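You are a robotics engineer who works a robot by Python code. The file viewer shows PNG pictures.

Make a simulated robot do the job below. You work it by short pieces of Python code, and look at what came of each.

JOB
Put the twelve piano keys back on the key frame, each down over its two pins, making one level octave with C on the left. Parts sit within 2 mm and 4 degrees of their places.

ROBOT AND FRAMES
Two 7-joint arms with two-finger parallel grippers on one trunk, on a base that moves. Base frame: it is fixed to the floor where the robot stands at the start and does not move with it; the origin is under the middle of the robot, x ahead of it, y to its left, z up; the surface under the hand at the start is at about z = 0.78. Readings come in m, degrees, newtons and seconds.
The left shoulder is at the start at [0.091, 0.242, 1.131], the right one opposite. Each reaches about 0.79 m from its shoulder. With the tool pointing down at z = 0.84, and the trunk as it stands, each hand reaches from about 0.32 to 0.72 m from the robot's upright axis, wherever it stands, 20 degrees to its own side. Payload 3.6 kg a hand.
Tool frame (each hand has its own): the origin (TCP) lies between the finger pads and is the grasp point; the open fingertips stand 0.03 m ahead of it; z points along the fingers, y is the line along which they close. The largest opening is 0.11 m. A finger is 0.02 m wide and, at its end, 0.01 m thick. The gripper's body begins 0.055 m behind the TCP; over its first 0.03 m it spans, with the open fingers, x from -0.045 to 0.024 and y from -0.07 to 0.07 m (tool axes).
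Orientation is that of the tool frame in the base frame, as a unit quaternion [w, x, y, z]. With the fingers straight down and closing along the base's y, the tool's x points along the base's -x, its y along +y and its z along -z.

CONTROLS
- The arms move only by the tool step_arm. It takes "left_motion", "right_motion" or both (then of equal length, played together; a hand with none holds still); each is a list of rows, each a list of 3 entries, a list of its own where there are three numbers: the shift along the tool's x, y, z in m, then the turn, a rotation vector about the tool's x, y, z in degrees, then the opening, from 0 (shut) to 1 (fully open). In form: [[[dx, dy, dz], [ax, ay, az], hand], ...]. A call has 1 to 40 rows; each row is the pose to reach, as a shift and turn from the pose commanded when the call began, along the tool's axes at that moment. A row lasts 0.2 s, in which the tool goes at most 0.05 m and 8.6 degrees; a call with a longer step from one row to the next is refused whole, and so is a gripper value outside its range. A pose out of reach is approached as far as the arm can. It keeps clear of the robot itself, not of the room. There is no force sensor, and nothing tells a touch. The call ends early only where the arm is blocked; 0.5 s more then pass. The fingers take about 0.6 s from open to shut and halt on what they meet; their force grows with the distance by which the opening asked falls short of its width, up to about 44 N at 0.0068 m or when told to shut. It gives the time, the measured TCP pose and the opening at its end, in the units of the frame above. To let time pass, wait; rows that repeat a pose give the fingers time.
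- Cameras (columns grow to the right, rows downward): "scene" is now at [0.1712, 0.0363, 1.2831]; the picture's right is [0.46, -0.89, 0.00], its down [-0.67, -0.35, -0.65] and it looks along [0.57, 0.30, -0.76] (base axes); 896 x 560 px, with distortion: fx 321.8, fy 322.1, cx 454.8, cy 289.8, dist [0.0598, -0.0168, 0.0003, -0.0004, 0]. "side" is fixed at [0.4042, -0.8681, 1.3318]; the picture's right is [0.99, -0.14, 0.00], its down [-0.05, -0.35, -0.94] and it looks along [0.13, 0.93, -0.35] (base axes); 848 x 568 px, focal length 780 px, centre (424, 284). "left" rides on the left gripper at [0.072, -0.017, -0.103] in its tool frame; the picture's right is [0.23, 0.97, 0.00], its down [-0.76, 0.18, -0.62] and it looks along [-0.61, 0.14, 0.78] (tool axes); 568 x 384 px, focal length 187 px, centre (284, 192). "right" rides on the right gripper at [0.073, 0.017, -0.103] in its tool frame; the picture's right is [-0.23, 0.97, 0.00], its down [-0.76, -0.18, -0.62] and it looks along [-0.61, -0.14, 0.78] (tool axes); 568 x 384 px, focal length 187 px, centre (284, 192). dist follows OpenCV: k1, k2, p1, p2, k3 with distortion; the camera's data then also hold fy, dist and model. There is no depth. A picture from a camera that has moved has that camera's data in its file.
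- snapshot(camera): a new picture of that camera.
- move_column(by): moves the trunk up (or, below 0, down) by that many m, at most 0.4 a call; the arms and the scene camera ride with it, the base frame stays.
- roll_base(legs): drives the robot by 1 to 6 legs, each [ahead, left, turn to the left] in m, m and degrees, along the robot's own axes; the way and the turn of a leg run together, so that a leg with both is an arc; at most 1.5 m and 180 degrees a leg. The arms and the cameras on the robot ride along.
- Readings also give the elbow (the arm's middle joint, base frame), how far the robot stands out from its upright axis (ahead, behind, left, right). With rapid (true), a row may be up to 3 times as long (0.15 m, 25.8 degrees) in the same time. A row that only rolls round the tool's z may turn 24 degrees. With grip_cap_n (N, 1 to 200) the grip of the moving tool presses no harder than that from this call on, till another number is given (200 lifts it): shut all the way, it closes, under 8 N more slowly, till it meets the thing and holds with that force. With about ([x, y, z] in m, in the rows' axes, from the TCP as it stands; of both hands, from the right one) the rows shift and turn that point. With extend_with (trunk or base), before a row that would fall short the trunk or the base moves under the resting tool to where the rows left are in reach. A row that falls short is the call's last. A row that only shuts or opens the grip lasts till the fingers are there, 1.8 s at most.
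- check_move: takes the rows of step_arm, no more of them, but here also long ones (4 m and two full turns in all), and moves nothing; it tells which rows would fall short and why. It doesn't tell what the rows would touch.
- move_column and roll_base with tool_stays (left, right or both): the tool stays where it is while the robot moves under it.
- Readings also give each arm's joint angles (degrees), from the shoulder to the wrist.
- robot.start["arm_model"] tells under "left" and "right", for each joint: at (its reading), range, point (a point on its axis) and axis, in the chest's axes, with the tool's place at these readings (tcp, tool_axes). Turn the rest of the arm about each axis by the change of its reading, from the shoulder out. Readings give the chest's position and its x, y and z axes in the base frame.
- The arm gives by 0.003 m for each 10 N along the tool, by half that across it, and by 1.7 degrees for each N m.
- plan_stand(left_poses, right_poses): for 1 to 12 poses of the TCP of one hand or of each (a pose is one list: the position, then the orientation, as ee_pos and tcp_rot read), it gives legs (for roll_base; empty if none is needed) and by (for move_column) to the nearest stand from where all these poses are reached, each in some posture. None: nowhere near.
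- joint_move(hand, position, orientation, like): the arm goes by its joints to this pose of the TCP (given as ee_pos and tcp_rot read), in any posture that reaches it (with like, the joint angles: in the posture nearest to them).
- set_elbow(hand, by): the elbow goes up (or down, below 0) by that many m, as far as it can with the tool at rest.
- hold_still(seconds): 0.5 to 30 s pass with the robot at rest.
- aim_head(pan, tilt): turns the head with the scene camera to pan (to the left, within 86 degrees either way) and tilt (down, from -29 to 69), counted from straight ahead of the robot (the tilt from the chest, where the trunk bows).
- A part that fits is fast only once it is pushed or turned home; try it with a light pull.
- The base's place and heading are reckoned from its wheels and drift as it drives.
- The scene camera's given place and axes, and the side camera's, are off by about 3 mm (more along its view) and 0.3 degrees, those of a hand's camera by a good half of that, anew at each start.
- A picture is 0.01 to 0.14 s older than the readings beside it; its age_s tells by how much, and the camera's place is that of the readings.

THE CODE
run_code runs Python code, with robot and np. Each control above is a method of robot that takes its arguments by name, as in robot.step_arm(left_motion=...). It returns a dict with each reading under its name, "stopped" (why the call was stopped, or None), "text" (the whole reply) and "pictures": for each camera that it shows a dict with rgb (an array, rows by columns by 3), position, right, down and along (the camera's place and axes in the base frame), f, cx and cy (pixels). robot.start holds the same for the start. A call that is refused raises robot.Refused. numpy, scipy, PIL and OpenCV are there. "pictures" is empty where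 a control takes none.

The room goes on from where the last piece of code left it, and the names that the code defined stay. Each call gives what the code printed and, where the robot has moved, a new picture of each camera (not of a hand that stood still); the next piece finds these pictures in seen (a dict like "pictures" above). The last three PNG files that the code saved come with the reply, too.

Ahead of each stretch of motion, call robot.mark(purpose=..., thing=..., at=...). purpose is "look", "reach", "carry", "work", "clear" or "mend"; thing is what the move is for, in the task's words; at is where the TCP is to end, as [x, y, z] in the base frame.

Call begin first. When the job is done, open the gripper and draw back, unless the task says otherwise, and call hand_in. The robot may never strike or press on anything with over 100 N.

Request:
begin()

```text
The code runs in /workdir/runs/start0.
time_s: 0.0
left_ee_pos: [0.3415, 0.4572, 1.0399]
left_tcp_rot: [0.0, 0.0, 1.0, 0.0]
left_width: 0.11
left_joint angles: [-23.0, 82.9, 58.9, 121.5, 160.1, -150.4, 90.1]
left_elbow: [0.0951, 0.552, 1.1147]
right_ee_pos: [0.3479, 0.0177, 1.0306]
right_tcp_rot: [0.0, 0.0, 1.0, 0.0]
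right_width: 0.1099
right_joint angles: [128.0, 10.1, -96.5, 114.2, 141.6, -93.7, 128.3]
right_elbow: [0.3733, -0.2693, 1.2655]
trunk travel left (down, up): [-0.248, 0.515]
robot x, y, heading: [0.0021, -0.0024, 0.2]
stands out: [0.441, 0.27, 0.619, 0.329]
chest position: [0.0723, 0.0006, 1.1345]
chest axes: [[0.98, 0.0, -0.1988], [0.0, 1.0, -0.0002], [0.1988, 0.0002, 0.98]]
head pan, tilt: [27.7, 49.5]
at 0 s; pictures: scene, right, left, side
```

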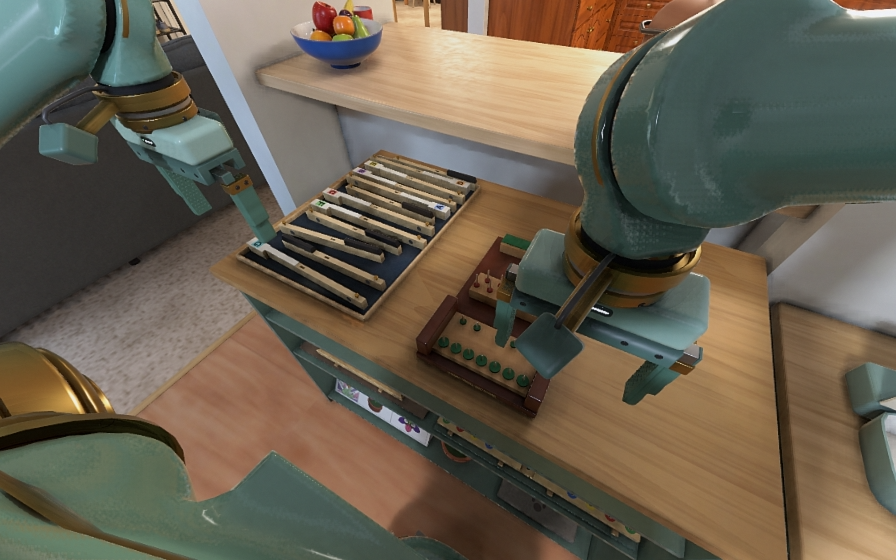

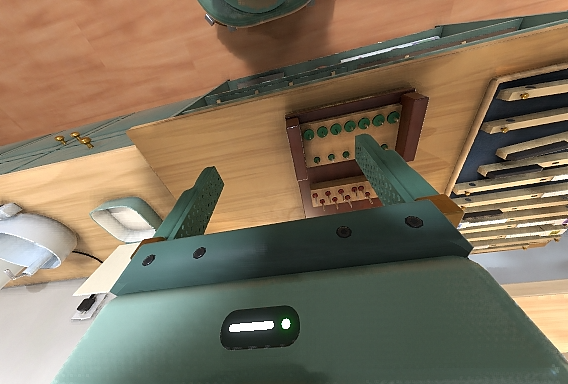

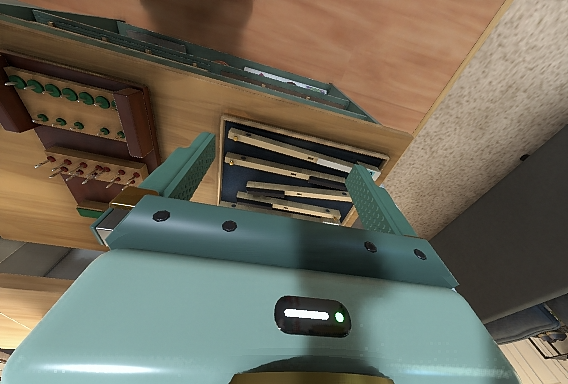

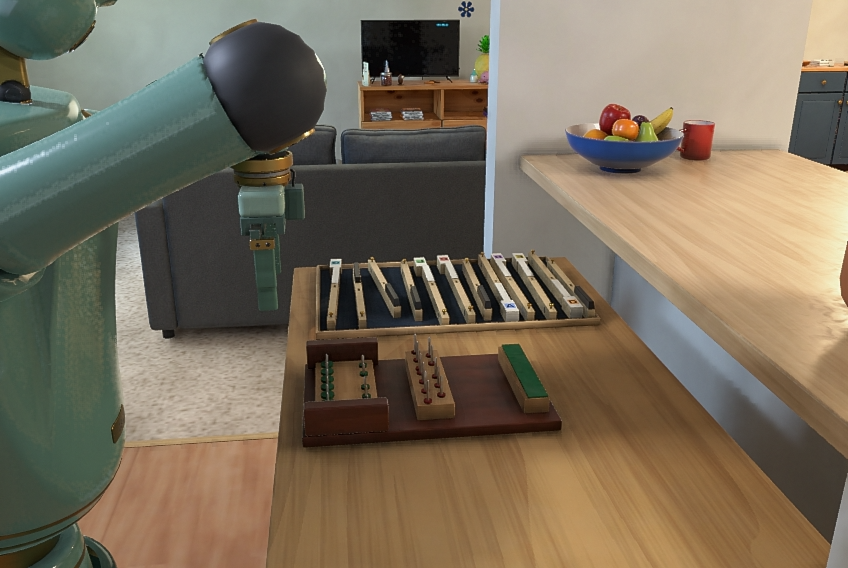

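```python
from PIL import Image
import cv2, os
print(robot.start.keys())
print(robot.start['arm_model'])
S=robot.start['pictures']
for k,v in S.items():
    print(k,{a:(b if a!='rgb' else b.shape) for a,b in v.items()})
def crop(p,x0,y0,x1,y1,s,name):
    im=p['rgb'] if isinstance(p,dict) else p
    c=cv2.resize(im[y0:y1,x0:x1],None,fx=s,fy=s,interpolation=cv2.INTER_CUBIC)
    Image.fromarray(c).save(name)
crop(S['scene'],220,130,500,330,5,'a.png')
crop(S['side'],290,235,620,455,4,'b.png')
crop(S['scene'],400,220,580,430,5,'c.png')
print(os.getcwd(),os.listdir('.'))
```

```text
dict_keys(['stopped', 'text', 'time_s', 'left_ee_pos', 'left_tcp_rot', 'left_width', 'left_joint angles', 'left_elbow', 'right_ee_pos', 'right_tcp_rot', 'right_width', 'right_joint angles', 'right_elbow', 'trunk travel left (down, up)', 'robot x, y, heading', 'stands out', 'chest position', 'chest axes', 'head pan, tilt', 'pictures', 'arm_model'])
{'left': {'at': [-23.03, 82.94, 58.93, 121.48, 160.12, -150.38, 90.07], 'range': [[-66.0, 170.0], [-23.0, 147.0], [-147.0, 147.0], [2.0, 144.0], [-164.0, 164.0], [-164.0, 164.0], [-172.0, 172.0]], 'point': [[0.0194, 0.1734, 0.0002], [0.0194, 0.2415, 0.0002], [0.0149, 0.3344, -0.0103], [0.0279, 0.5542, -0.018], [0.1048, 0.5409, 0.0391], [0.2445, 0.457, 0.1476], [0.2555, 0.457, 0.0937]], 'axis': [[0.0, -1.0, -0.0002], [0.9205, 0.0001, -0.3908], [0.048, -0.9925, 0.1128], [0.5883, -0.0632, -0.8062], [-0.7135, 0.4286, -0.5542], [-0.948, 0.0005, 0.3183], [-0.1985, -0.0003, 0.9801]], 'slides': [False, False, False, False, False, False, False], 'tcp': [0.2823, 0.4571, -0.0386], 'tool_axes': [[-0.9801, -0.0004, -0.1985], [-0.0005, 1.0, 0.0002], [0.1985, 0.0003, -0.9801]]}, 'right': {'at': [127.98, 10.06, -96.5, 114.23, 141.57, -93.68, 128.3], 'range': [[-66.0, 170.0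], [-23.0, 147.0], [-147.0, 147.0], [2.0, 144.0], [-164.0, 164.0], [-164.0, 164.0], [-172.0, 172.0]], 'point': [[0.0194, -0.1739, 0.0001], [0.0194, -0.242, 0.0001], [0.092, -0.2583, 0.0569], [0.2675, -0.268, 0.1898], [0.2786, -0.1721, 0.1847], [0.2531, 0.0167, 0.1392], [0.2641, 0.0167, 0.0853]], 'axis': [[0.0, -1.0, -0.0002], [0.6158, 0.0002, -0.7879], [0.7758, -0.1748, 0.6063], [-0.5963, 0.1113, 0.795], [-0.1301, 0.9639, -0.2325], [0.7658, 0.5369, -0.354], [0.2, 0.0003, -0.9798]], 'slides': [False, False, False, False, False, False, False], 'tcp': [0.2911, 0.0167, -0.047], 'tool_axes': [[-0.9798, -0.0001, -0.2], [-0.0002, 1.0, 0.0003], [0.2, 0.0003, -0.9798]]}}
scene {'position': array([0.1712, 0.0363, 1.2831]), 'right': array([ 0.4648, -0.8854,  0.    ]), 'down': array([-0.674 , -0.3538, -0.6485]), 'along': array([ 0.5742,  0.3014, -0.7612]), 'f': 321.8, 'cx': 454.8, 'cy': 289.8, 'fy': 322.1, 'dist': array([ 0.0598, -0.0168,  0.0003, -0.0004,  0.    ]), 'model': 'radial', 'age_s': 0.045, 'rgb': (560, 896, 3)}
right {'position': array([0.2752, 0.0348, 1.1332]), 'right': array([0.2263, 0.9741, 0.    ]), 'down': array([ 0.7606, -0.1767,  0.6247]), 'along': array([ 0.6085, -0.1413, -0.7809]), 'f': 186.9, 'cx': 284.0, 'cy': 192.0, 'age_s': 0.042, 'rgb': (384, 568, 3)}
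left {'position': array([0.2687, 0.4411, 1.1435]), 'right': array([-2.281e-01,  9.736e-01, -3.000e-04]), 'down': array([0.7619, 0.1786, 0.6225]), 'along': array([ 0.6061,  0.1418, -0.7826]), 'f': 186.9, 'cx': 284.0, 'cy': 192.0, 'age_s': 0.032, 'rgb': (384, 568, 3)}
side {'position': array([ 0.4042, -0.8681,  1.3318]), 'right': array([ 0.9902, -0.1396,  0.    ]), 'down': array([-0.049 , -0.3472, -0.9365]), 'along': array([ 0.1308,  0.9273, -0.3507]), 'f': 780.3, 'cx': 424.0, 'cy': 284.0, 'age_s': 0.059, 'rgb': (568, 848, 3)}
/workdir/runs/start0 ['now.json', '.link', '.new', 'a.png', '.mark', 'c.png', '.shown', 'printed.txt', 'pics', 'b.png']
at 0 s; pictures: a.png, b.png, c.png
```

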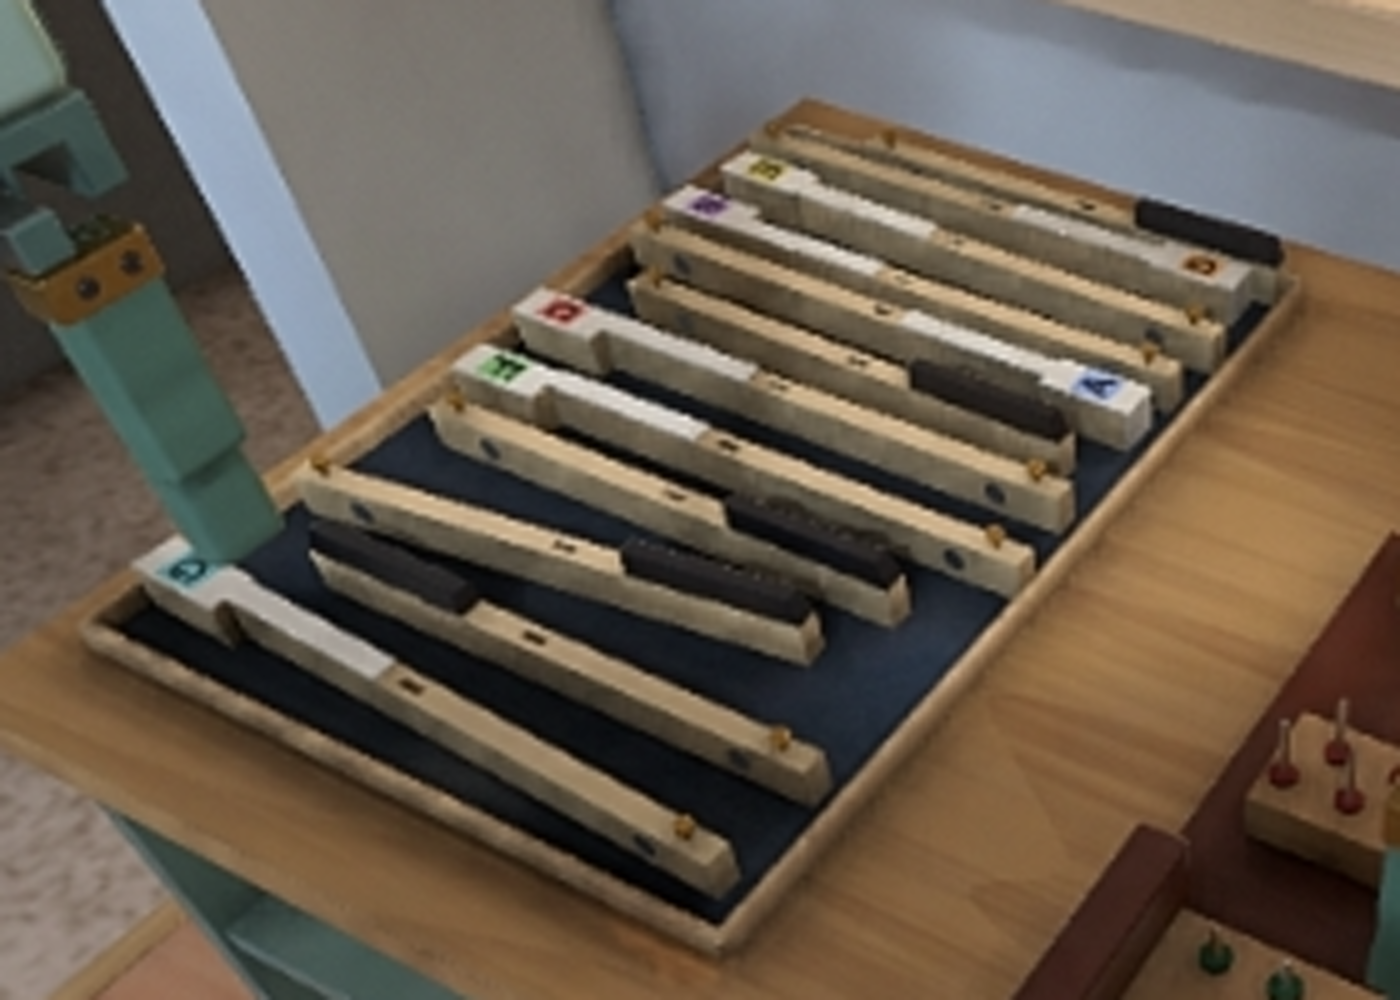

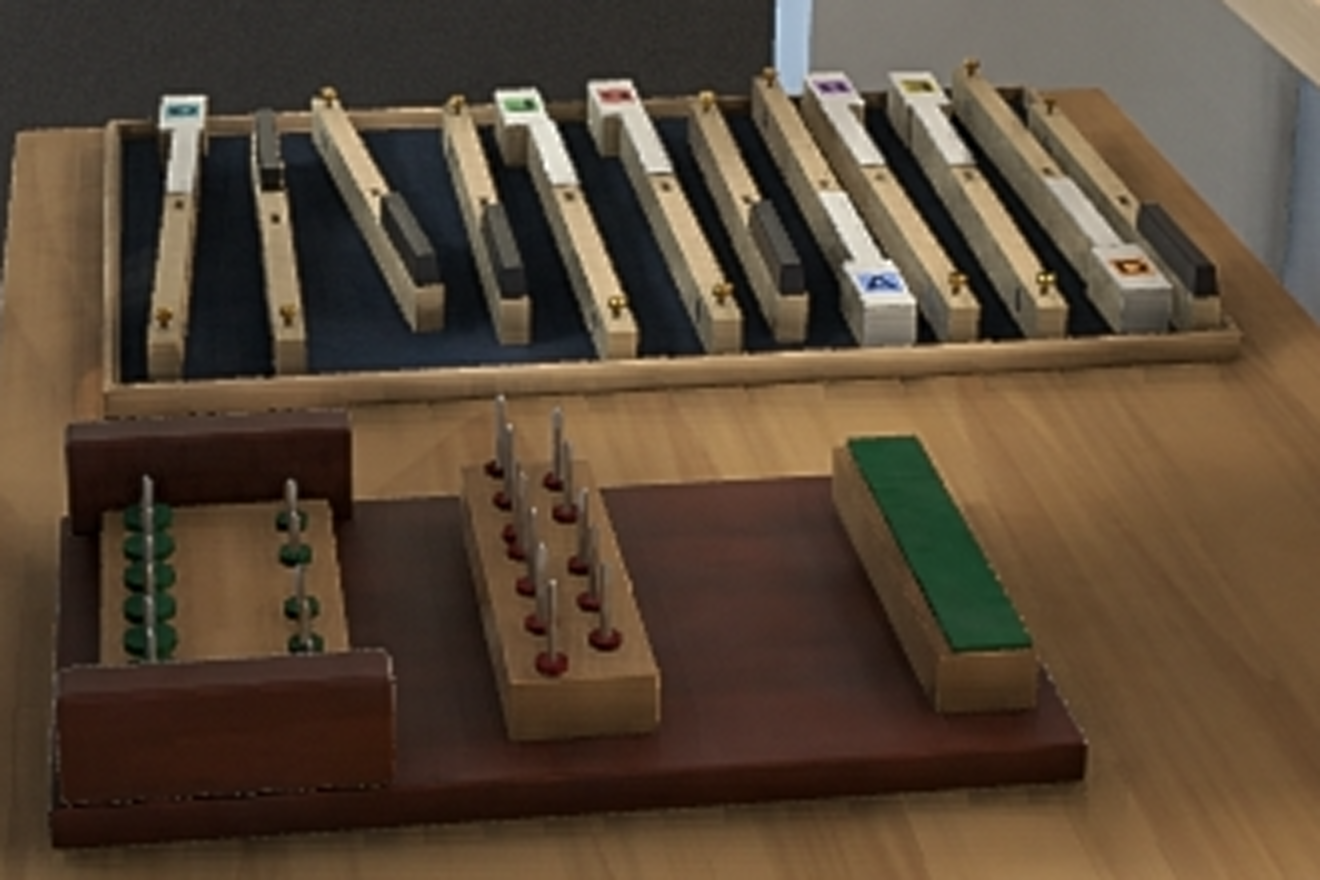

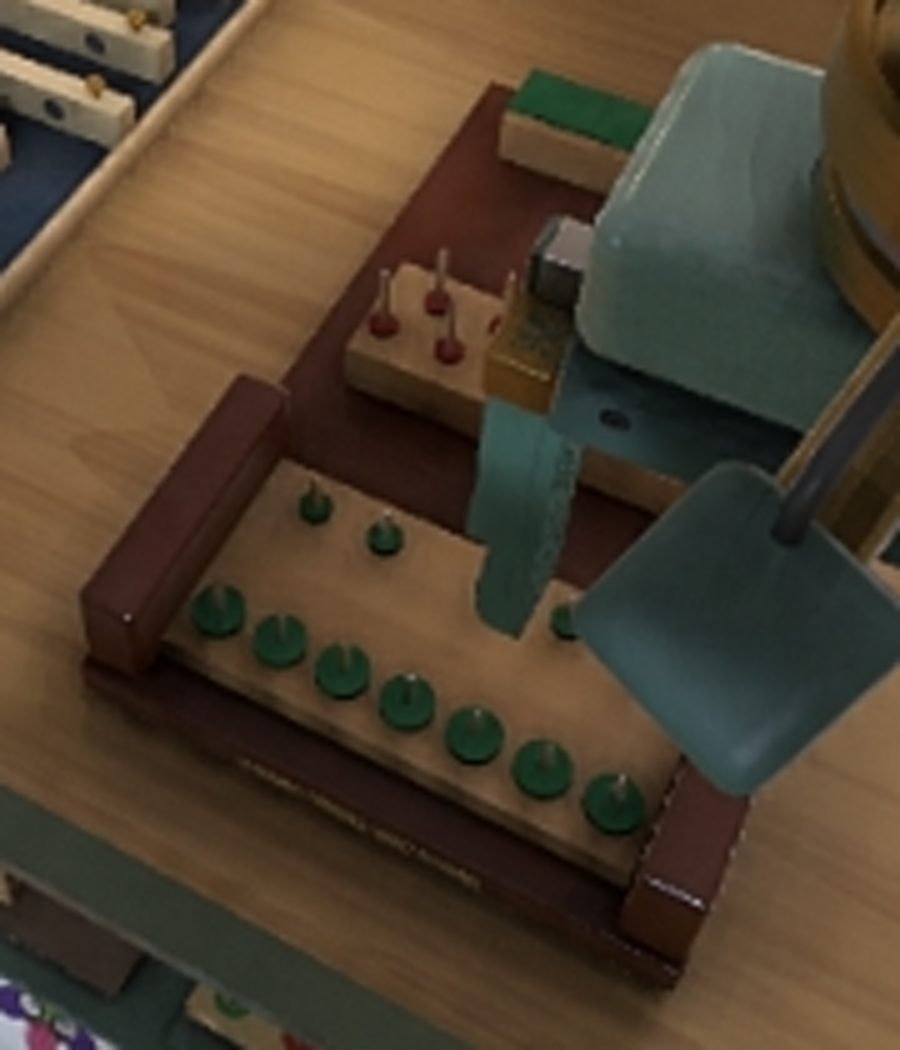

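```python
from scipy.spatial.transform import Rotation as Rot
from scipy.optimize import least_squares
np.set_printoptions(precision=4,suppress=True,linewidth=150)
def camR(p):
    R=np.array([p['right'],p['down'],p['along']],float)
    U,_,Vt=np.linalg.svd(R); return U@Vt
def proj(p,X):
    X=np.atleast_2d(np.array(X,float)); c=(X-p['position'])@camR(p).T
    x=c[:,0]/c[:,2]; y=c[:,1]/c[:,2]
    if 'dist' in p:
        k1,k2,p1,p2,k3=p['dist']; r2=x*x+y*y; f=1+k1*r2+k2*r2**2+k3*r2**3
        x,y=x*f+2*p1*x*y+p2*(r2+2*x*x), y*f+p1*(r2+2*y*y)+2*p2*x*y
    return np.c_[p['f']*x+p['cx'],p.get('fy',p['f'])*y+p['cy']]
def ray(p,uv):
    u,v=uv; x=(u-p['cx'])/p['f']; y=(v-p['cy'])/p.get('fy',p['f'])
    if 'dist' in p:
        k1,k2,p1,p2,k3=p['dist']; x0,y0=x,y
        for _ in range(20):
            r2=x*x+y*y; f=1+k1*r2+k2*r2**2+k3*r2**3
            x,y=(x0-2*p1*x*y-p2*(r2+2*x*x))/f,(y0-p1*(r2+2*y*y)-2*p2*x*y)/f
    d=camR(p).T@np.array([x,y,1.]); return d/np.linalg.norm(d)
def onz(p,uv,z):
    d=ray(p,uv); return p['position']+d*(z-p['position'][2])/d[2]
def tri(obs):
    A=np.zeros((3,3));b=np.zeros(3)
    for p,uv in obs:
        d=ray(p,uv);M=np.eye(3)-np.outer(d,d);A+=M;b+=M@p['position']
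    X=np.linalg.solve(A,b)
    return X,[np.round(proj(p,X)[0]-uv,1) for p,uv in obs]
sa=lambda u,v:(220+u/5,130+v/5)
sb=lambda u,v:(290+u/4,235+v/4)
sc=lambda u,v:(400+u/5,220+v/5)
P={'G capstan':(sa(685,826),sb(163,316)),'b1 cap':(sa(780,738),sb(288,314)),'b2 cap':(sa(321,460),sb(328,96)),'b3cap':(sa(457,400),sb(456,103)),
'F cap':(sa(993,535),sb(616,302)),'C cap':(sa(1037,467),sb(722,291)),'b4cap':(sa(655,273),sb(707,100)),'Acap':(sa(652,221),sb(768,76)),'Bcap':(sa(1149,349),sb(958,281)),'Ecap':(sa(1193,315),sb(1046,279)),'Dcap':(sa(772,128),sb(971,67)),'b5cap':(sa(889,138),sb(1050,103)),
'G hole':(sa(412,686),sb(179,204)),'b1 hole':(sa(535,637),sb(274,218)),'b2hole':(sa(565,545),sb(375,192)),'Fhole':(sa(728,444),sb(569,196)),
'G label':(sa(188,572),sb(183,110)),'Alabel':(sa(1098,384),sb(879,282)),
'balC base':(sc(383,324),sb(497,467)),'balC tip':(sc(385,270),sb(501,396)),'balC# base':(sc(437,303),sb(555,480)),'balC# tip':(sc(443,250),sb(557,408)),
'frontC base':(sc(218,610),sb(148,516)),'frontC tip':(sc(222,587),sb(147,476)),'frontC# tip':(sc(314,481),sb(291,480)),'frontC# base':(sc(315,507),sb(291,520)),
'felt corner':(sc(536,69),sb(918,435)),'cheek':(sc(128,617),sb(72,440))}
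for k,(a,b) in P.items():
    print(k,*tri([(S['scene'],a),(S['side'],b)]))
crop(S['left'],0,40,190,240,6,'a.png')
crop(S['right'],270,70,450,230,6,'b.png')
crop(S['left'],210,100,400,240,6,'c.png')
```

```text
G capstan [0.4211 0.3723 0.819 ] [array([-0.3,  2. ]), array([ 1.6, -1.5])]
b1 cap [0.4739 0.3686 0.8184] [array([-0.2,  1.8]), array([ 1.4, -1.5])]
b2 cap [0.5125 0.6448 0.8231] [array([-0. ,  1.8]), array([ 1.1, -1.5])]
b3cap [0.5757 0.6262 0.8223] [array([0. , 1.5]), array([ 0.9, -1.4])]
F cap [0.6138 0.3581 0.8201] [array([-0.1,  1.4]), array([ 1.1, -1.5])]
C cap [0.6617 0.3644 0.8206] [array([-0.1,  1.7]), array([ 1.2, -1.8])]
b4cap [0.7032 0.6146 0.8222] [array([0. , 1.6]), array([ 0.9, -1.6])]
Acap [0.7419 0.6478 0.8222] [array([0.1, 1.4]), array([ 0.8, -1.5])]
Bcap [0.7666 0.363  0.8201] [array([-0.1,  1.6]), array([ 1.1, -1.9])]
Ecap [0.8044 0.3581 0.8199] [array([-0.1,  1.2]), array([ 0.8, -1.4])]
Dcap [0.8522 0.6521 0.8214] [array([0.1, 1.6]), array([ 0.8, -1.8])]
b5cap [0.8759 0.5887 0.8211] [array([0. , 1.4]), array([ 0.8, -1.6])]
G hole [0.4319 0.5173 0.8149] [array([-0.2,  1.5]), array([ 1.1, -1.1])]
b1 hole [0.4753 0.4934 0.8151] [array([-0.2,  1.7]), array([ 1.2, -1.4])]
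b2hole [0.5249 0.5207 0.8155] [array([-0.1,  1.7]), array([ 1.2, -1.5])]
Fhole [0.6153 0.5033 0.8153] [array([-0.1,  1.5]), array([ 1. , -1.5])]
G label [0.4378 0.6447 0.8177] [array([-0.1,  1.1]), array([ 0.8, -0.9])]
Alabel [0.7338 0.3733 0.8172] [array([-0.1,  1.6]), array([ 1.1, -1.8])]
balC base [0.54   0.1843 0.8285] [array([-0.2,  1.7]), array([ 1.4, -1.6])]
balC tip [0.5415 0.1857 0.8566] [array([-0.2,  1.5]), array([ 1.2, -1.4])]
balC# base [0.5599 0.171  0.828 ] [array([-0.2,  1.6]), array([ 1.3, -1.5])]
balC# tip [0.5603 0.1712 0.857 ] [array([-0.2,  1.4]), array([ 1.1, -1.3])]
frontC base [0.4096 0.183  0.8171] [array([-0.3,  1.7]), array([ 1.6, -1.2])]
frontC tip [0.4095 0.1809 0.8342] [array([-0.2,  1.4]), array([ 1.3, -1. ])]
frontC# tip [0.4619 0.1738 0.8326] [array([-0.2,  1.4]), array([ 1.2, -1.1])]
frontC# base [0.4618 0.1731 0.8169] [array([-0.2,  1.6]), array([ 1.5, -1.3])]
felt corner [0.7025 0.188  0.8296] [array([-0.2,  1.4]), array([ 1.1, -1.6])]
cheek [0.3825 0.1994 0.8417] [array([-0.2,  1.3]), array([ 1.1, -0.8])]
at 0 s; pictures: a.png, b.png, c.png
```

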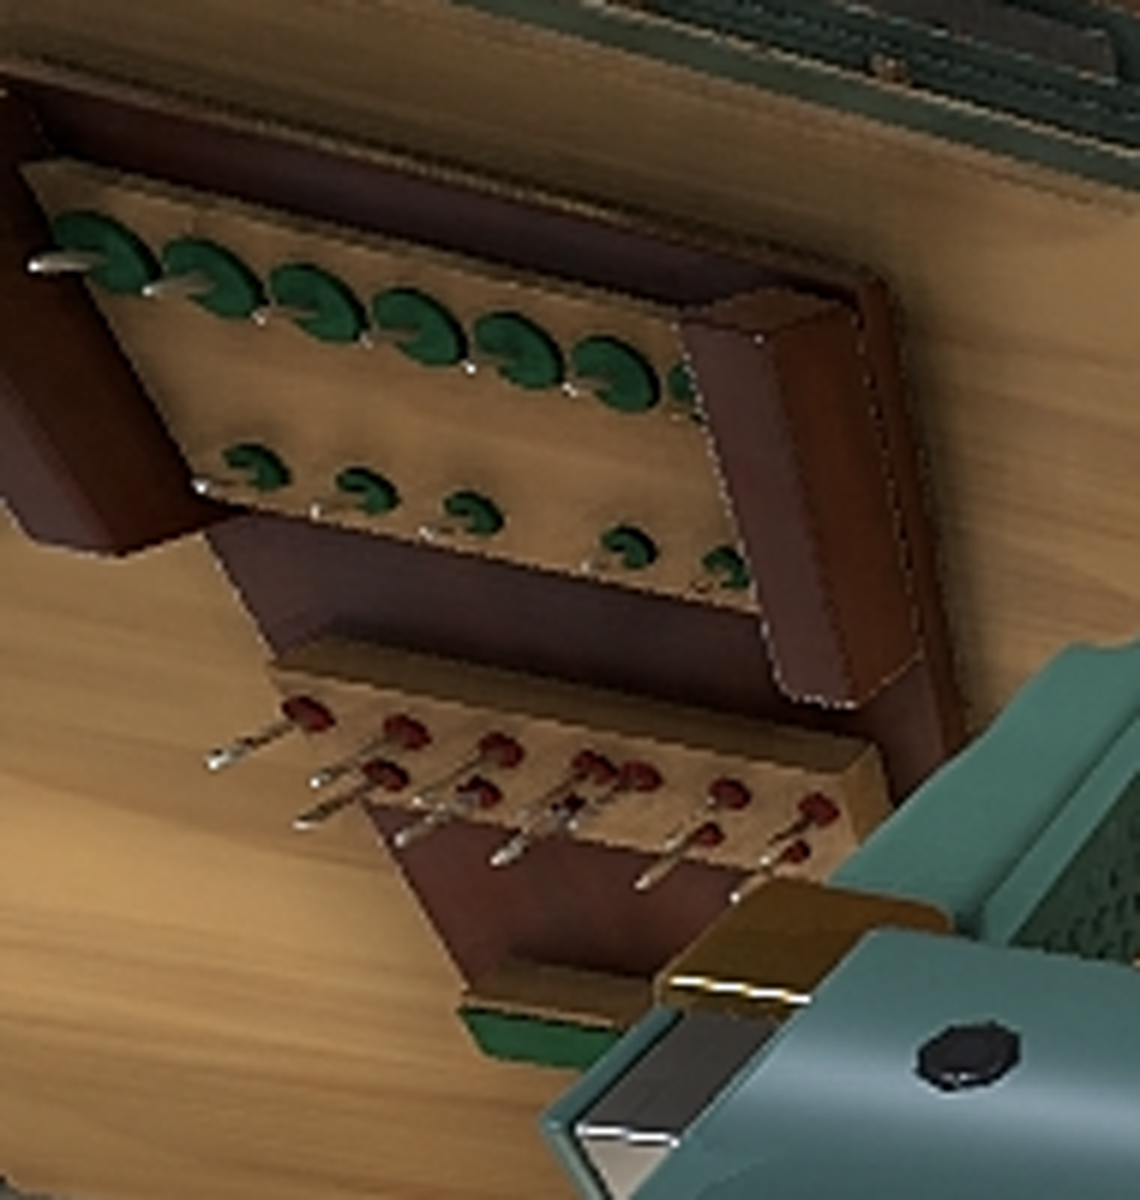

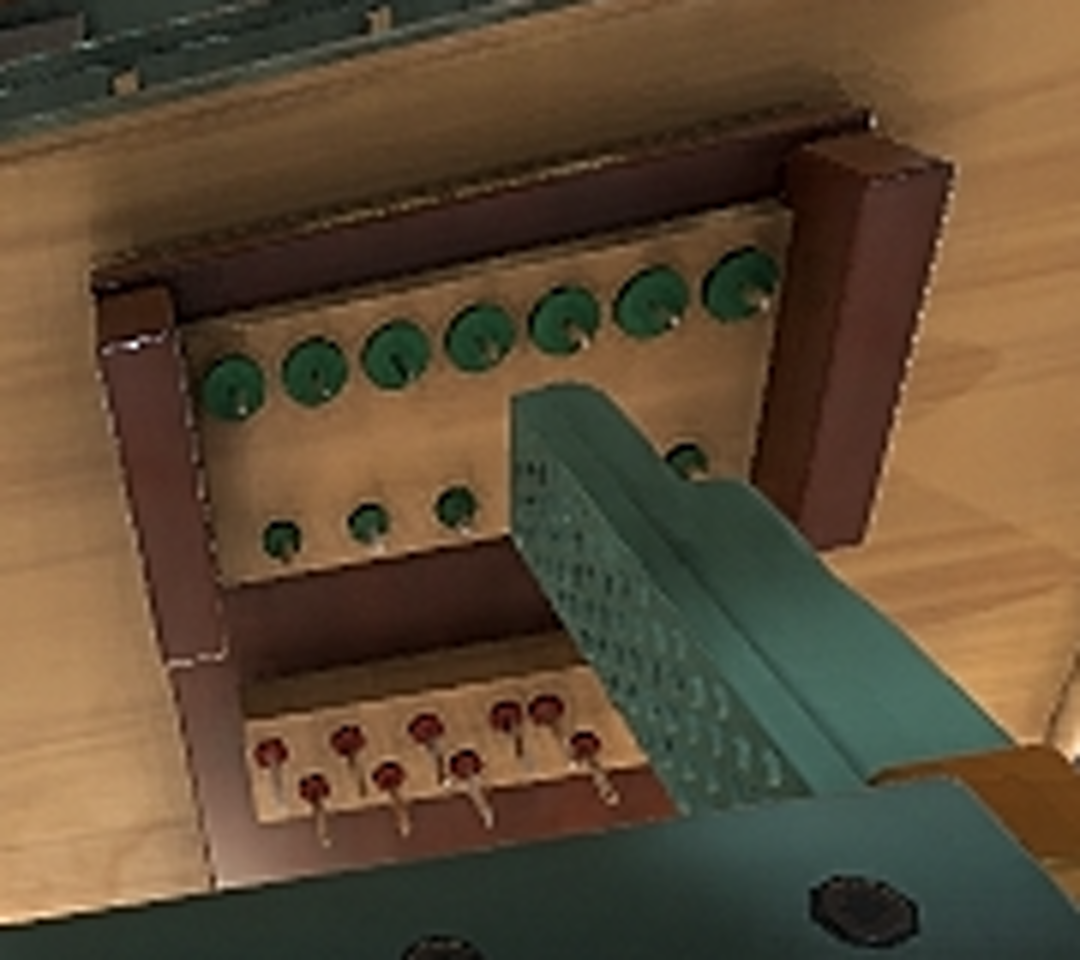

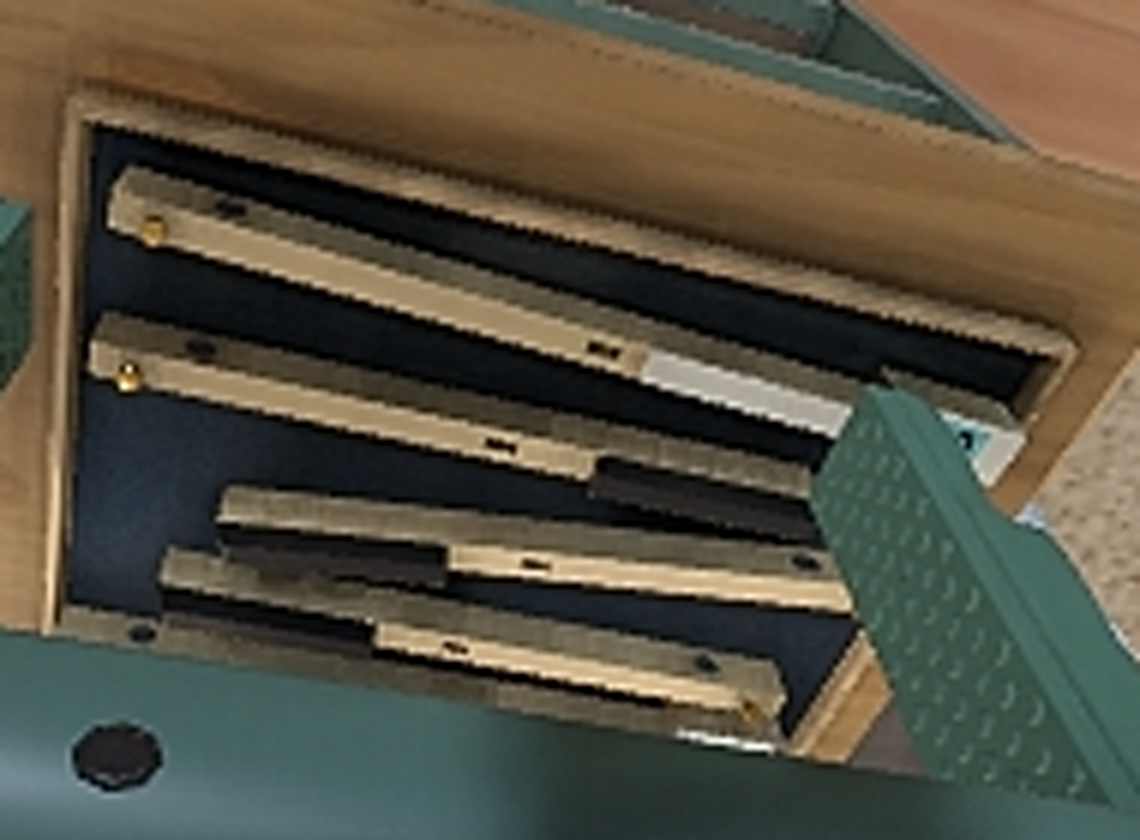

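```python
print(tri([(S['scene'],(257,72)),(S['side'],(521,157))]))
for uv in [(575,163),(400,121),(300,90)]: print(onz(S['scene'],uv,1.0))
def Rdown(yaw,pitch=0):
    # yaw=0: tool x -> -x base, y -> +y ; yaw about base z ; pitch about tool y
    return Rot.from_euler('z',yaw,degrees=True)*Rot.from_quat([0,1,0,0])*Rot.from_euler('y',pitch,degrees=True)
def q(R):
    x,y,z,w=R.as_quat(); return [float(w),float(x),float(y),float(z)]
def pose(p,yaw,pitch=0): return [float(a) for a in p]+q(Rdown(yaw,pitch))
# head at +y -> tool x=+y -> yaw=-90 ; head at -y -> yaw=+90
L=[pose([0.43,0.48,0.83],-90),pose([0.875,0.46,0.83],90),pose([0.84,0.52,0.83],90),pose([0.80,0.47,0.83],-90),pose([0.58,0.03,0.86],0),pose([0.58,0.19,0.86],0),pose([0.50,0.04,0.88],0),pose([0.875,0.46,0.9],90)]
r=robot.plan_stand(left_poses=L); print(r)
r=robot.plan_stand(left_poses=L[1:4]); print(r)
r=robot.plan_stand(left_poses=[L[0]]+L[4:7]); print(r)
for uv in [(211,267),(300,327),(600,505),(768,258)]: print(onz(S['scene'],uv,0.78))
```

```text
(array([0.954 , 1.1578, 0.9204]), [array([0.5, 1.6]), array([ 0.4, -1.5])])
[0.7304 0.0989 1.    ]
[0.7313 0.4558 1.    ]
[0.755  0.7462 1.    ]
{'stopped': None, 'text': 'legs: [[0.075, 0.3, 0.0], [0.0, 0.0, -60.0]]\nby: -0.2', 'legs': [[0.075, 0.3, 0.0], [0.0, 0.0, -60.0]], 'by': -0.2, 'pictures': {}}
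{'stopped': None, 'text': 'legs: [[0.075, 0.45, 0.0], [0.0, 0.0, -60.0]]\nby: -0.2', 'legs': [[0.075, 0.45, 0.0], [0.0, 0.0, -60.0]], 'by': -0.2, 'pictures': {}}
{'stopped': None, 'text': 'legs: [[0.0, 0.0, -15.0]]\nby: 0.0', 'legs': [[0.0, 0.0, -15.0]], 'by': 0.0, 'pictures': {}}
[0.3667 0.7231 0.78  ]
[0.3381 0.4467 0.78  ]
[ 0.3164 -0.0982  0.78  ]
[ 0.9437 -0.3194  0.78  ]
at 0 s; pictures: scene, side
```

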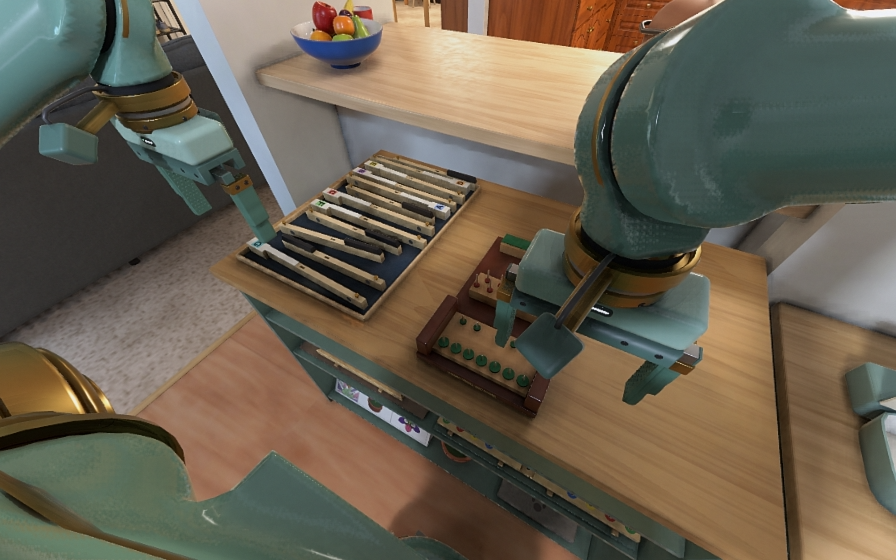

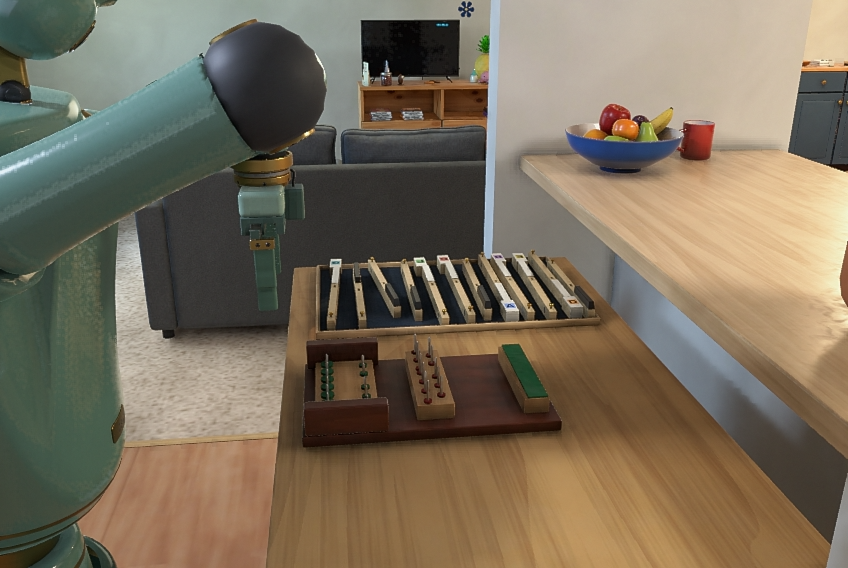

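```python
def Rq(qq): return Rot.from_quat([qq[1],qq[2],qq[3],qq[0]])
st=robot.start
def rel(p0,R0,p,R,g):
    return [list(map(float,R0.inv().apply(np.array(p)-p0))),list(map(float,(R0.inv()*R).as_rotvec(degrees=True))),float(g)]
p0=np.array(st['left_ee_pos']);R0=Rq(st['left_tcp_rot'])
for x in [0.60,0.66,0.70,0.74,0.78,0.82,0.86]:
    r=robot.check_move(left_motion=[rel(p0,R0,[x,0.26,0.84],Rdown(0),1)])
    print(x,r['text'])
# bar edge
def plane(p,a,b):
    n=np.cross(ray(p,a),ray(p,b));n/=np.linalg.norm(n);return n,n@p['position']
crop(S['scene'],240,40,600,200,3,'a.png');crop(S['side'],500,130,848,500,3,'b.png')
```

```text
0.6 left hand would fall short: row 1 (row 1: joint 1, 2 at its end (1 is at the shoulder); short by 0.017 m and 0.0 degrees; another posture of the arm reaches the last pose; with extend_with the robot looks for a place from which the rows are in reach)
0.66 left hand would fall short: row 1 (row 1: joint 1, 2 at its end (1 is at the shoulder); short by 0.066 m and 0.0 degrees; another posture of the arm reaches the last pose; with extend_with the robot looks for a place from which the rows are in reach)
0.7 left hand would fall short: row 1 (row 1: joint 1, 2 at its end (1 is at the shoulder); short by 0.101 m and 0.0 degrees; the last pose is in reach with the trunk moved by -0.15 m; with extend_with the robot looks for a place from which the rows are in reach)
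0.74 left hand would fall short: row 1 (row 1: joint 1, 2 at its end (1 is at the shoulder); short by 0.136 m and 0.0 degrees; the last pose is in reach with the trunk moved by -0.15 m; with extend_with the robot looks for a place from which the rows are in reach)
0.78 left hand would fall short: row 1 (row 1: joint 1, 2 at its end (1 is at the shoulder); short by 0.173 m and 0.0 degrees; no clear posture reaches the last pose from here; it does with the base 0.1 m ahead and 0.0 to the left and the trunk moved by -0.15; with extend_with the robot looks for a place from which the rows are in reach)
0.82 left hand would fall short: row 1 (row 1: joint 1, 2 at its end (1 is at the shoulder); short by 0.21 m and 0.0 degrees; no clear posture reaches the last pose from here; it does with the base 0.2 m ahead and 0.0 to the left; with extend_with the robot looks for a place from which the rows are in reach)
0.86 left hand would fall short: row 1 (row 1: joint 1, 2 at its end (1 is at the shoulder); short by 0.247 m and 0.0 degrees; no clear posture reaches the last pose from here; it does with the base 0.2 m ahead and 0.0 to the left and the trunk moved by -0.15; with extend_with the robot looks for a place from which the rows are in reach)
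at 0 s; pictures: scene, side, a.png, b.png
```

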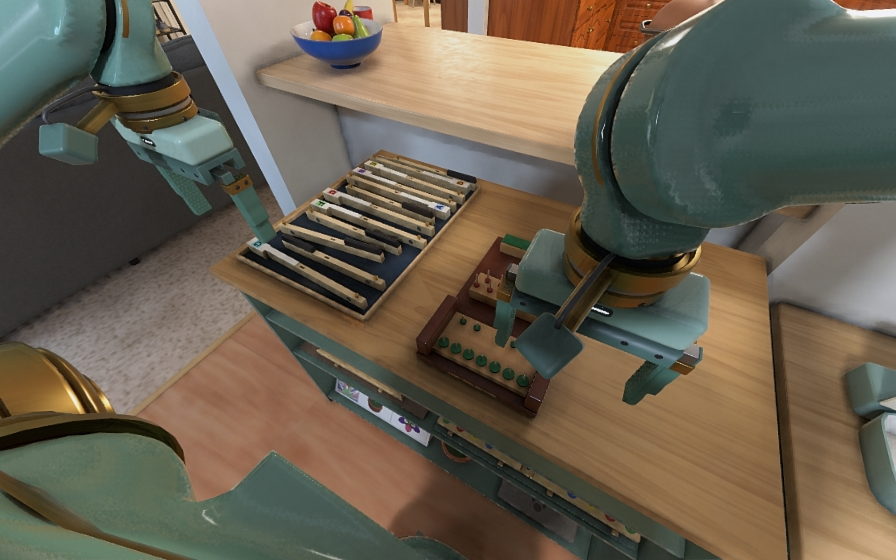

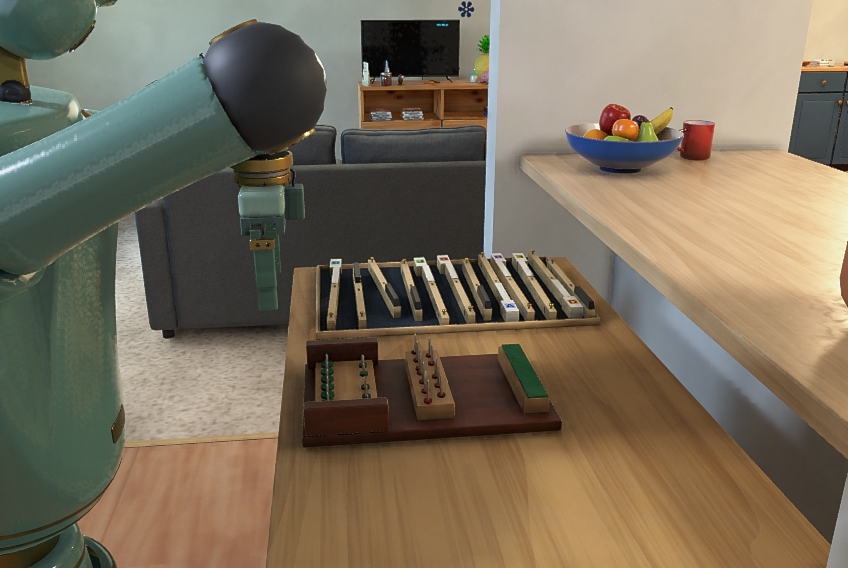

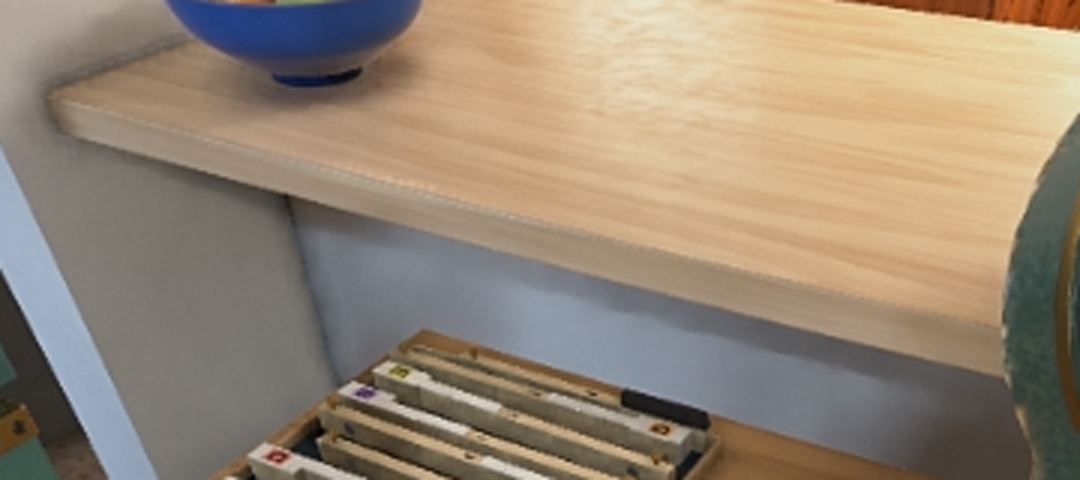

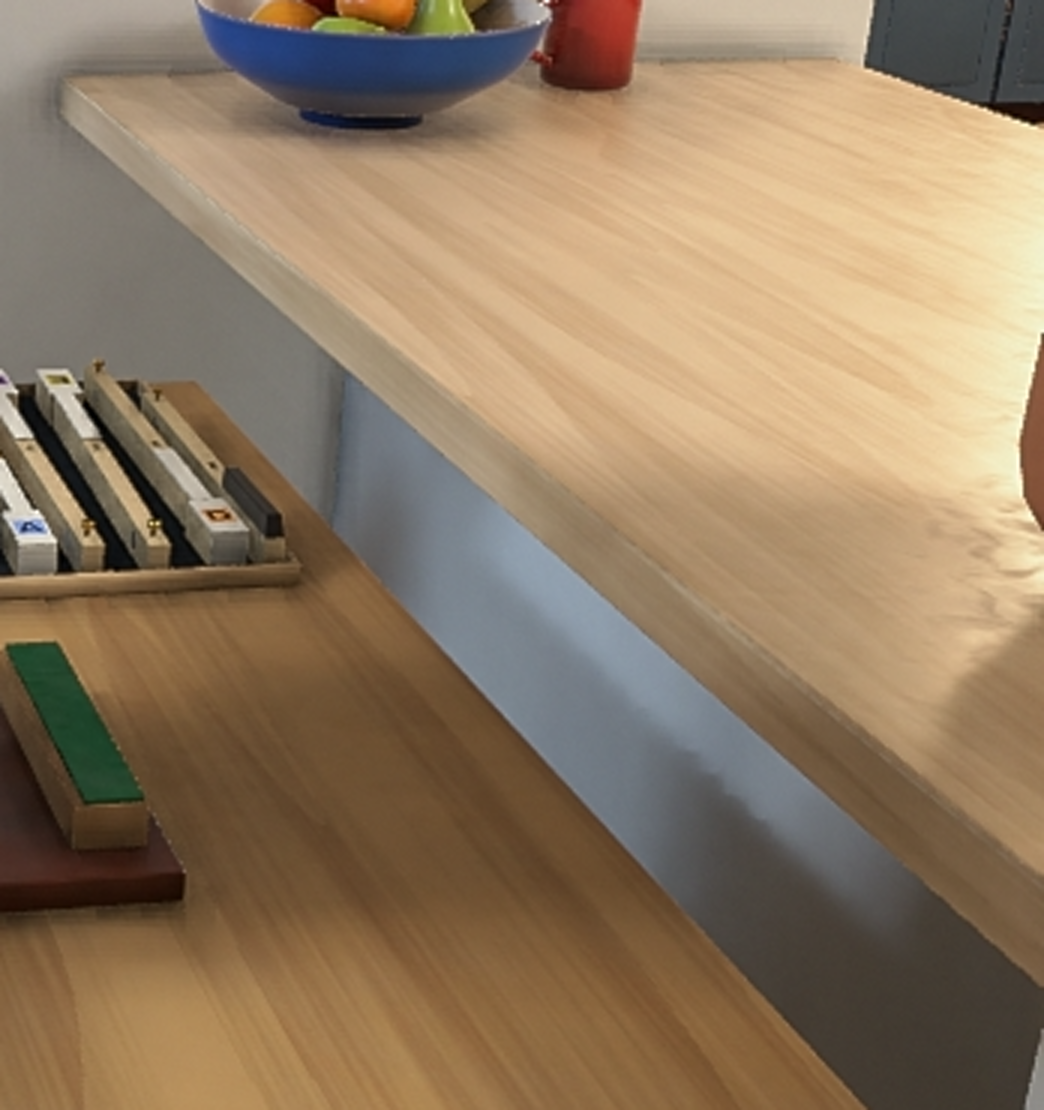

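```python
n1,d1=plane(S['scene'],(240+50/3,40+97/3),(240+1000/3,40+330/3)); n2,d2=plane(S['side'],(500+66/3,130+79/3),(500+1040/3,130+880/3))
for y in [0.3,0.5,0.7,1.1]:
    xz=np.linalg.solve(np.array([[n1[0],n1[2]],[n2[0],n2[2]]]),[d1-n1[1]*y,d2-n2[1]*y]);print('bar top edge',y,xz)
AM=robot.start['arm_model']
def rotm(a,t):
    K=np.array([[0,-a[2],a[1]],[a[2],0,-a[0]],[-a[1],a[0],0]]);return np.eye(3)+np.sin(t)*K+(1-np.cos(t))*K@K
class Arm:
    def __init__(s,h):
        m=AM[h];s.at=np.array(m['at']);s.rg=np.array(m['range']);s.pt=np.array(m['point']);s.ax=np.array(m['axis']);s.ax/=np.linalg.norm(s.ax,axis=1)[:,None]
        s.tcp=np.array(m['tcp']);s.R=Rot.from_matrix(np.array(m['tool_axes']).T).as_matrix()
    def fk(s,j,ch):
        R=ch[1].copy();t=ch[0].copy();P=[];A=[]
        for i in range(7):
            P.append(R@s.pt[i]+t);A.append(R@s.ax[i])
            Ri=rotm(s.ax[i],np.radians(j[i]-s.at[i]));t=t+R@(s.pt[i]-Ri@s.pt[i]);R=R@Ri
        return R@s.tcp+t,R@s.R,np.array(P),np.array(A)
    def ik(s,j,ch,p,Rt,n=60,null=0.0):
        j=np.array(j,float);mid=s.rg.mean(1);half=(s.rg[:,1]-s.rg[:,0])/2
        for it in range(n):
            t,R,P,A=s.fk(j,ch);e=np.r_[p-t,0.3*Rot.from_matrix(Rt@R.T).as_rotvec()]
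            if np.linalg.norm(e)<2e-4 and (null==0 or it>n*0.6):break
            J=np.vstack([np.cross(A,t-P).T,0.3*A.T])
            Jp=J.T@np.linalg.inv(J@J.T+1e-4*np.eye(6));d=Jp@e
            if null and it<n*0.6: d+= (np.eye(7)-Jp@J)@(-null*((j-mid)/half)**5)
            m=np.abs(d).max()
            if m>0.25:d*=0.25/m
            j=np.clip(j+np.degrees(d),s.rg[:,0],s.rg[:,1])
        return j,np.linalg.norm(e)
AL,AR=Arm('left'),Arm('right')
def chest(r): return np.array(r['chest position']),Rot.from_matrix(np.array(r['chest axes']).T).as_matrix()
ch0=chest(st)
t,R,P,A=AL.fk(st['left_joint angles'],ch0);print(t,R,P)
print(AL.fk(np.zeros(7),(np.zeros(3),np.eye(3))))
```

```text
bar top edge 0.3 [0.9246 0.9304]
bar top edge 0.5 [0.9284 0.9303]
bar top edge 0.7 [0.9323 0.9301]
bar top edge 1.1 [0.94   0.9298]
[0.3412 0.4578 1.0403] [[-1.     -0.001  -0.0001]
 [-0.001   1.      0.0002]
 [ 0.0001  0.0002 -1.    ]] [[0.0913 0.174  1.1308]
 [0.0913 0.2421 1.1308]
 [0.0848 0.335  1.1213]
 [0.0959 0.5548 1.111 ]
 [0.1827 0.5415 1.1517]
 [0.3411 0.4577 1.2303]
 [0.3412 0.4577 1.1753]]
(array([ 0.0197,  0.2419, -0.7898]), array([[-1.    ,  0.    ,  0.0003],
       [ 0.    ,  1.    ,  0.0002],
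       [-0.0003,  0.0002, -1.    ]]), array([[ 0.0194,  0.1734,  0.0002],
       [ 0.0194,  0.2415,  0.0002],
       [ 0.0194,  0.2416, -0.0934],
       [ 0.0486,  0.2417, -0.3118],
       [ 0.0196,  0.2417, -0.404 ],
       [ 0.0197,  0.2417, -0.5998],
       [ 0.0197,  0.2418, -0.6548]]), array([[ 0.    , -1.    , -0.0002],
       [ 1.    ,  0.    ,  0.0005],
       [-0.0005, -0.0003,  1.    ],
       [ 0.    , -1.    , -0.0003],
       [-0.0004, -0.0003,  1.    ],
       [-0.0001, -0.866 ,  0.5   ],
       [-0.0003, -0.0002,  1.    ]]))
at 0 s; pictures: none, as the robot has not moved
```

```python
def mkchest(bx,by,h,dz):
    th=np.radians(11.47+ (-dz)*90); c=np.array([0.364*np.sin(th),0,1.1345+dz])
    Rz=Rot.from_euler('z',h,degrees=True).as_matrix()
    return np.array([bx,by,0])+Rz@c, Rz@Rot.from_euler('y',th).as_matrix()
picks={'G':([0.43,0.48],-90),'b1':([0.475,0.52],-90),'b2':([0.53,0.49],90),'F':([0.615,0.47],-90),'C':([0.66,0.47],-90),'A':([0.738,0.54],90),'E':([0.80,0.47],-90),'D':([0.845,0.545],90),'b5':([0.83,0.43],90),'pC':([0.58,0.185],0),'pB':([0.58,0.03],0),'pA#':([0.50,0.045],0),'pC#':([0.50,0.17],0)}
rng=np.random.default_rng(0)
def margin(arm,j): return np.min(np.minimum(j-arm.rg[:,0],arm.rg[:,1]-j)[:6])
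def best(ch,p,R,seeds):
    b=(-1,None)
    for s in seeds:
        j,e=AL.ik(s,ch,np.array(p),R,n=50,null=0.15)
        if e<1e-3:
            m=margin(AL,j)
            if m>b[0]: b=(m,j)
    return b
import time
seeds=[[30,50,-40,80,-100,110,0],[30,50,-40,80,100,-110,0],[20,60,40,80,100,-110,0],[20,60,40,80,-100,110,0]]
t0=time.time()
for stand in [(0.07,0.28,-45,0),(0.07,0.28,-30,-0.1),(0.07,0.25,-20,-0.15)]:
    ch=mkchest(*stand);print(stand,AL.fk(np.zeros(7),ch)[2][1])
    for k,(xy,yaw) in picks.items():
        m,j=best(ch,xy+[0.835 if k[0]!='p' else 0.88],Rdown(yaw).as_matrix(),seeds)
        print('  ',k,round(m,1),None if j is None else (np.round(j),AL.fk(j,ch)[2][3]))
print(time.time()-t0)
```

```text
(0.07, 0.28, -45, 0) [0.3054 0.3861 1.1308]
   G -1 None
   b1 -1 None
   b2 5.8 (array([  26.,  126.,  -76.,  138., -118.,   31.,  -22.]), array([0.4735, 0.5996, 1.2868]))
   F 20.9 (array([ 19., 120., -60., 123., 104., -39., -23.]), array([0.5033, 0.5893, 1.264 ]))
   C 30.8 (array([ 21., 115., -56., 113., 113., -47., -29.]), array([0.5117, 0.5953, 1.2398]))
   A 40.6 (array([ 33., 106., -63.,  88., -85.,  61., -82.]), array([0.5146, 0.6105, 1.1949]))
   E 54.4 (array([   8.,   71.,    9.,   75.,  106., -110.,  -27.]), array([0.5321, 0.5796, 1.0341]))
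   D 45.7 (array([  31.,   63.,   13.,   48.,   88., -118.,  132.]), array([0.5559, 0.5345, 1.0149]))
   b5 48.0 (array([  33.,   65.,   -7.,   65.,  101., -116.,  154.]), array([0.5587, 0.5306, 1.0161]))
   pC 22.8 (array([  93.,   66.,  -93.,  121., -129.,  100., -110.]), array([0.6063, 0.4707, 1.1079]))
   pB 49.4 (array([  85.,   37.,  -78.,   94.,  115., -113.,  138.]), array([0.6037, 0.3184, 1.0629]))
   pA# 35.3 (array([ 100.,   36., -100.,  109., -123.,   96.,  -91.]), array([0.6088, 0.3083, 1.1211]))
   pC# 11.8 (array([  94.,   59.,  -95.,  132., -132.,  101.,  -92.]), array([0.6141, 0.4337, 1.1051]))
(0.07, 0.28, -30, -0.1) [0.3168 0.4164 1.0279]
   G -1 None
   b1 -1 None
   b2 -1 None
   F 13.1 (array([ -32.,   76.,   57.,  131., -136.,  122.,  107.]), array([0.4434, 0.6996, 0.9839]))
   C 23.1 (array([ -22.,   82.,   46.,  121., -134.,  119.,  105.]), array([0.4709, 0.6873, 0.9957]))
   A 44.0 (array([  26.,  103.,  -19.,   98., -105.,   90.,  -83.]), array([0.4885, 0.6706, 1.0916]))
   E 40.3 (array([  77.,   73.,  -47.,   84.,  122., -124.,  -10.]), array([0.5537, 0.6164, 0.9827]))
   D 43.9 (array([  87.,   71.,  -56.,   62.,  119., -120.,  149.]), array([0.5637, 0.6064, 0.9949]))
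   b5 42.1 (array([  96.,   66.,  -69.,   74.,  122., -118.,  167.]), array([0.5831, 0.579 , 0.9995]))
   pC 24.4 (array([ 121.,   45.,  -94.,  120.,  133., -109.,  139.]), array([0.6226, 0.4713, 1.0687]))
   pB 31.9 (array([ 117.,   17.,  -91.,   89.,  132., -111.,  138.]), array([0.6124, 0.3175, 1.0604]))
   pA# 31.0 (array([ 124.,   15.,  -98.,  104.,  133., -100.,  148.]), array([0.6043, 0.3135, 1.0982]))
   pC# 14.6 (array([127.,  37., -99., 129., 132., -99., 151.]), array([0.6211, 0.4311, 1.1011]))
(0.07, 0.25, -20, -0.15) [0.3136 0.4183 0.9765]
   G -1 None
   b1 -1 None
   b2 -1 None
   F 14.6 (array([   1.,   90.,   35.,  129., -125.,  121.,  108.]), array([0.4471, 0.7018, 0.9815]))
   C 24.6 (array([   9.,  106.,   16.,  119., -107.,   99.,  113.]), array([0.4642, 0.6807, 1.0581]))
   A 31.3 (array([ 110.,   81.,  -76.,   96., -133.,  124.,  -98.]), array([0.4883, 0.6784, 0.9773]))
   E 33.4 (array([ 118.,   65.,  -86.,   82., -131.,  120.,   86.]), array([0.5543, 0.6187, 0.9882]))
   D 39.4 (array([ 126.,   62.,  -98.,   60., -125.,  115., -110.]), array([0.5629, 0.6062, 1.0042]))
   b5 41.5 (array([ 125.,   56.,  -97.,   72., -123.,  114.,  -91.]), array([0.5816, 0.5776, 1.0077]))
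   pC 21.9 (array([ 134.,   34.,  -94.,  116.,  142., -108.,  136.]), array([0.6089, 0.473 , 1.066 ]))
   pB 23.0 (array([ 130.,    6.,  -92.,   86.,  141., -111.,  136.]), array([0.5996, 0.3185, 1.0568]))
   pA# 22.0 (array([ 136.,    6.,  -94.,  101.,  142., -102.,  145.]), array([0.5897, 0.3197, 1.0871]))
   pC# 17.8 (array([140.,  28., -95., 126., 142., -99., 147.]), array([0.6021, 0.4395, 1.097 ]))
1.3553571701049805
at 0 s; pictures: none, as the robot has not moved
```

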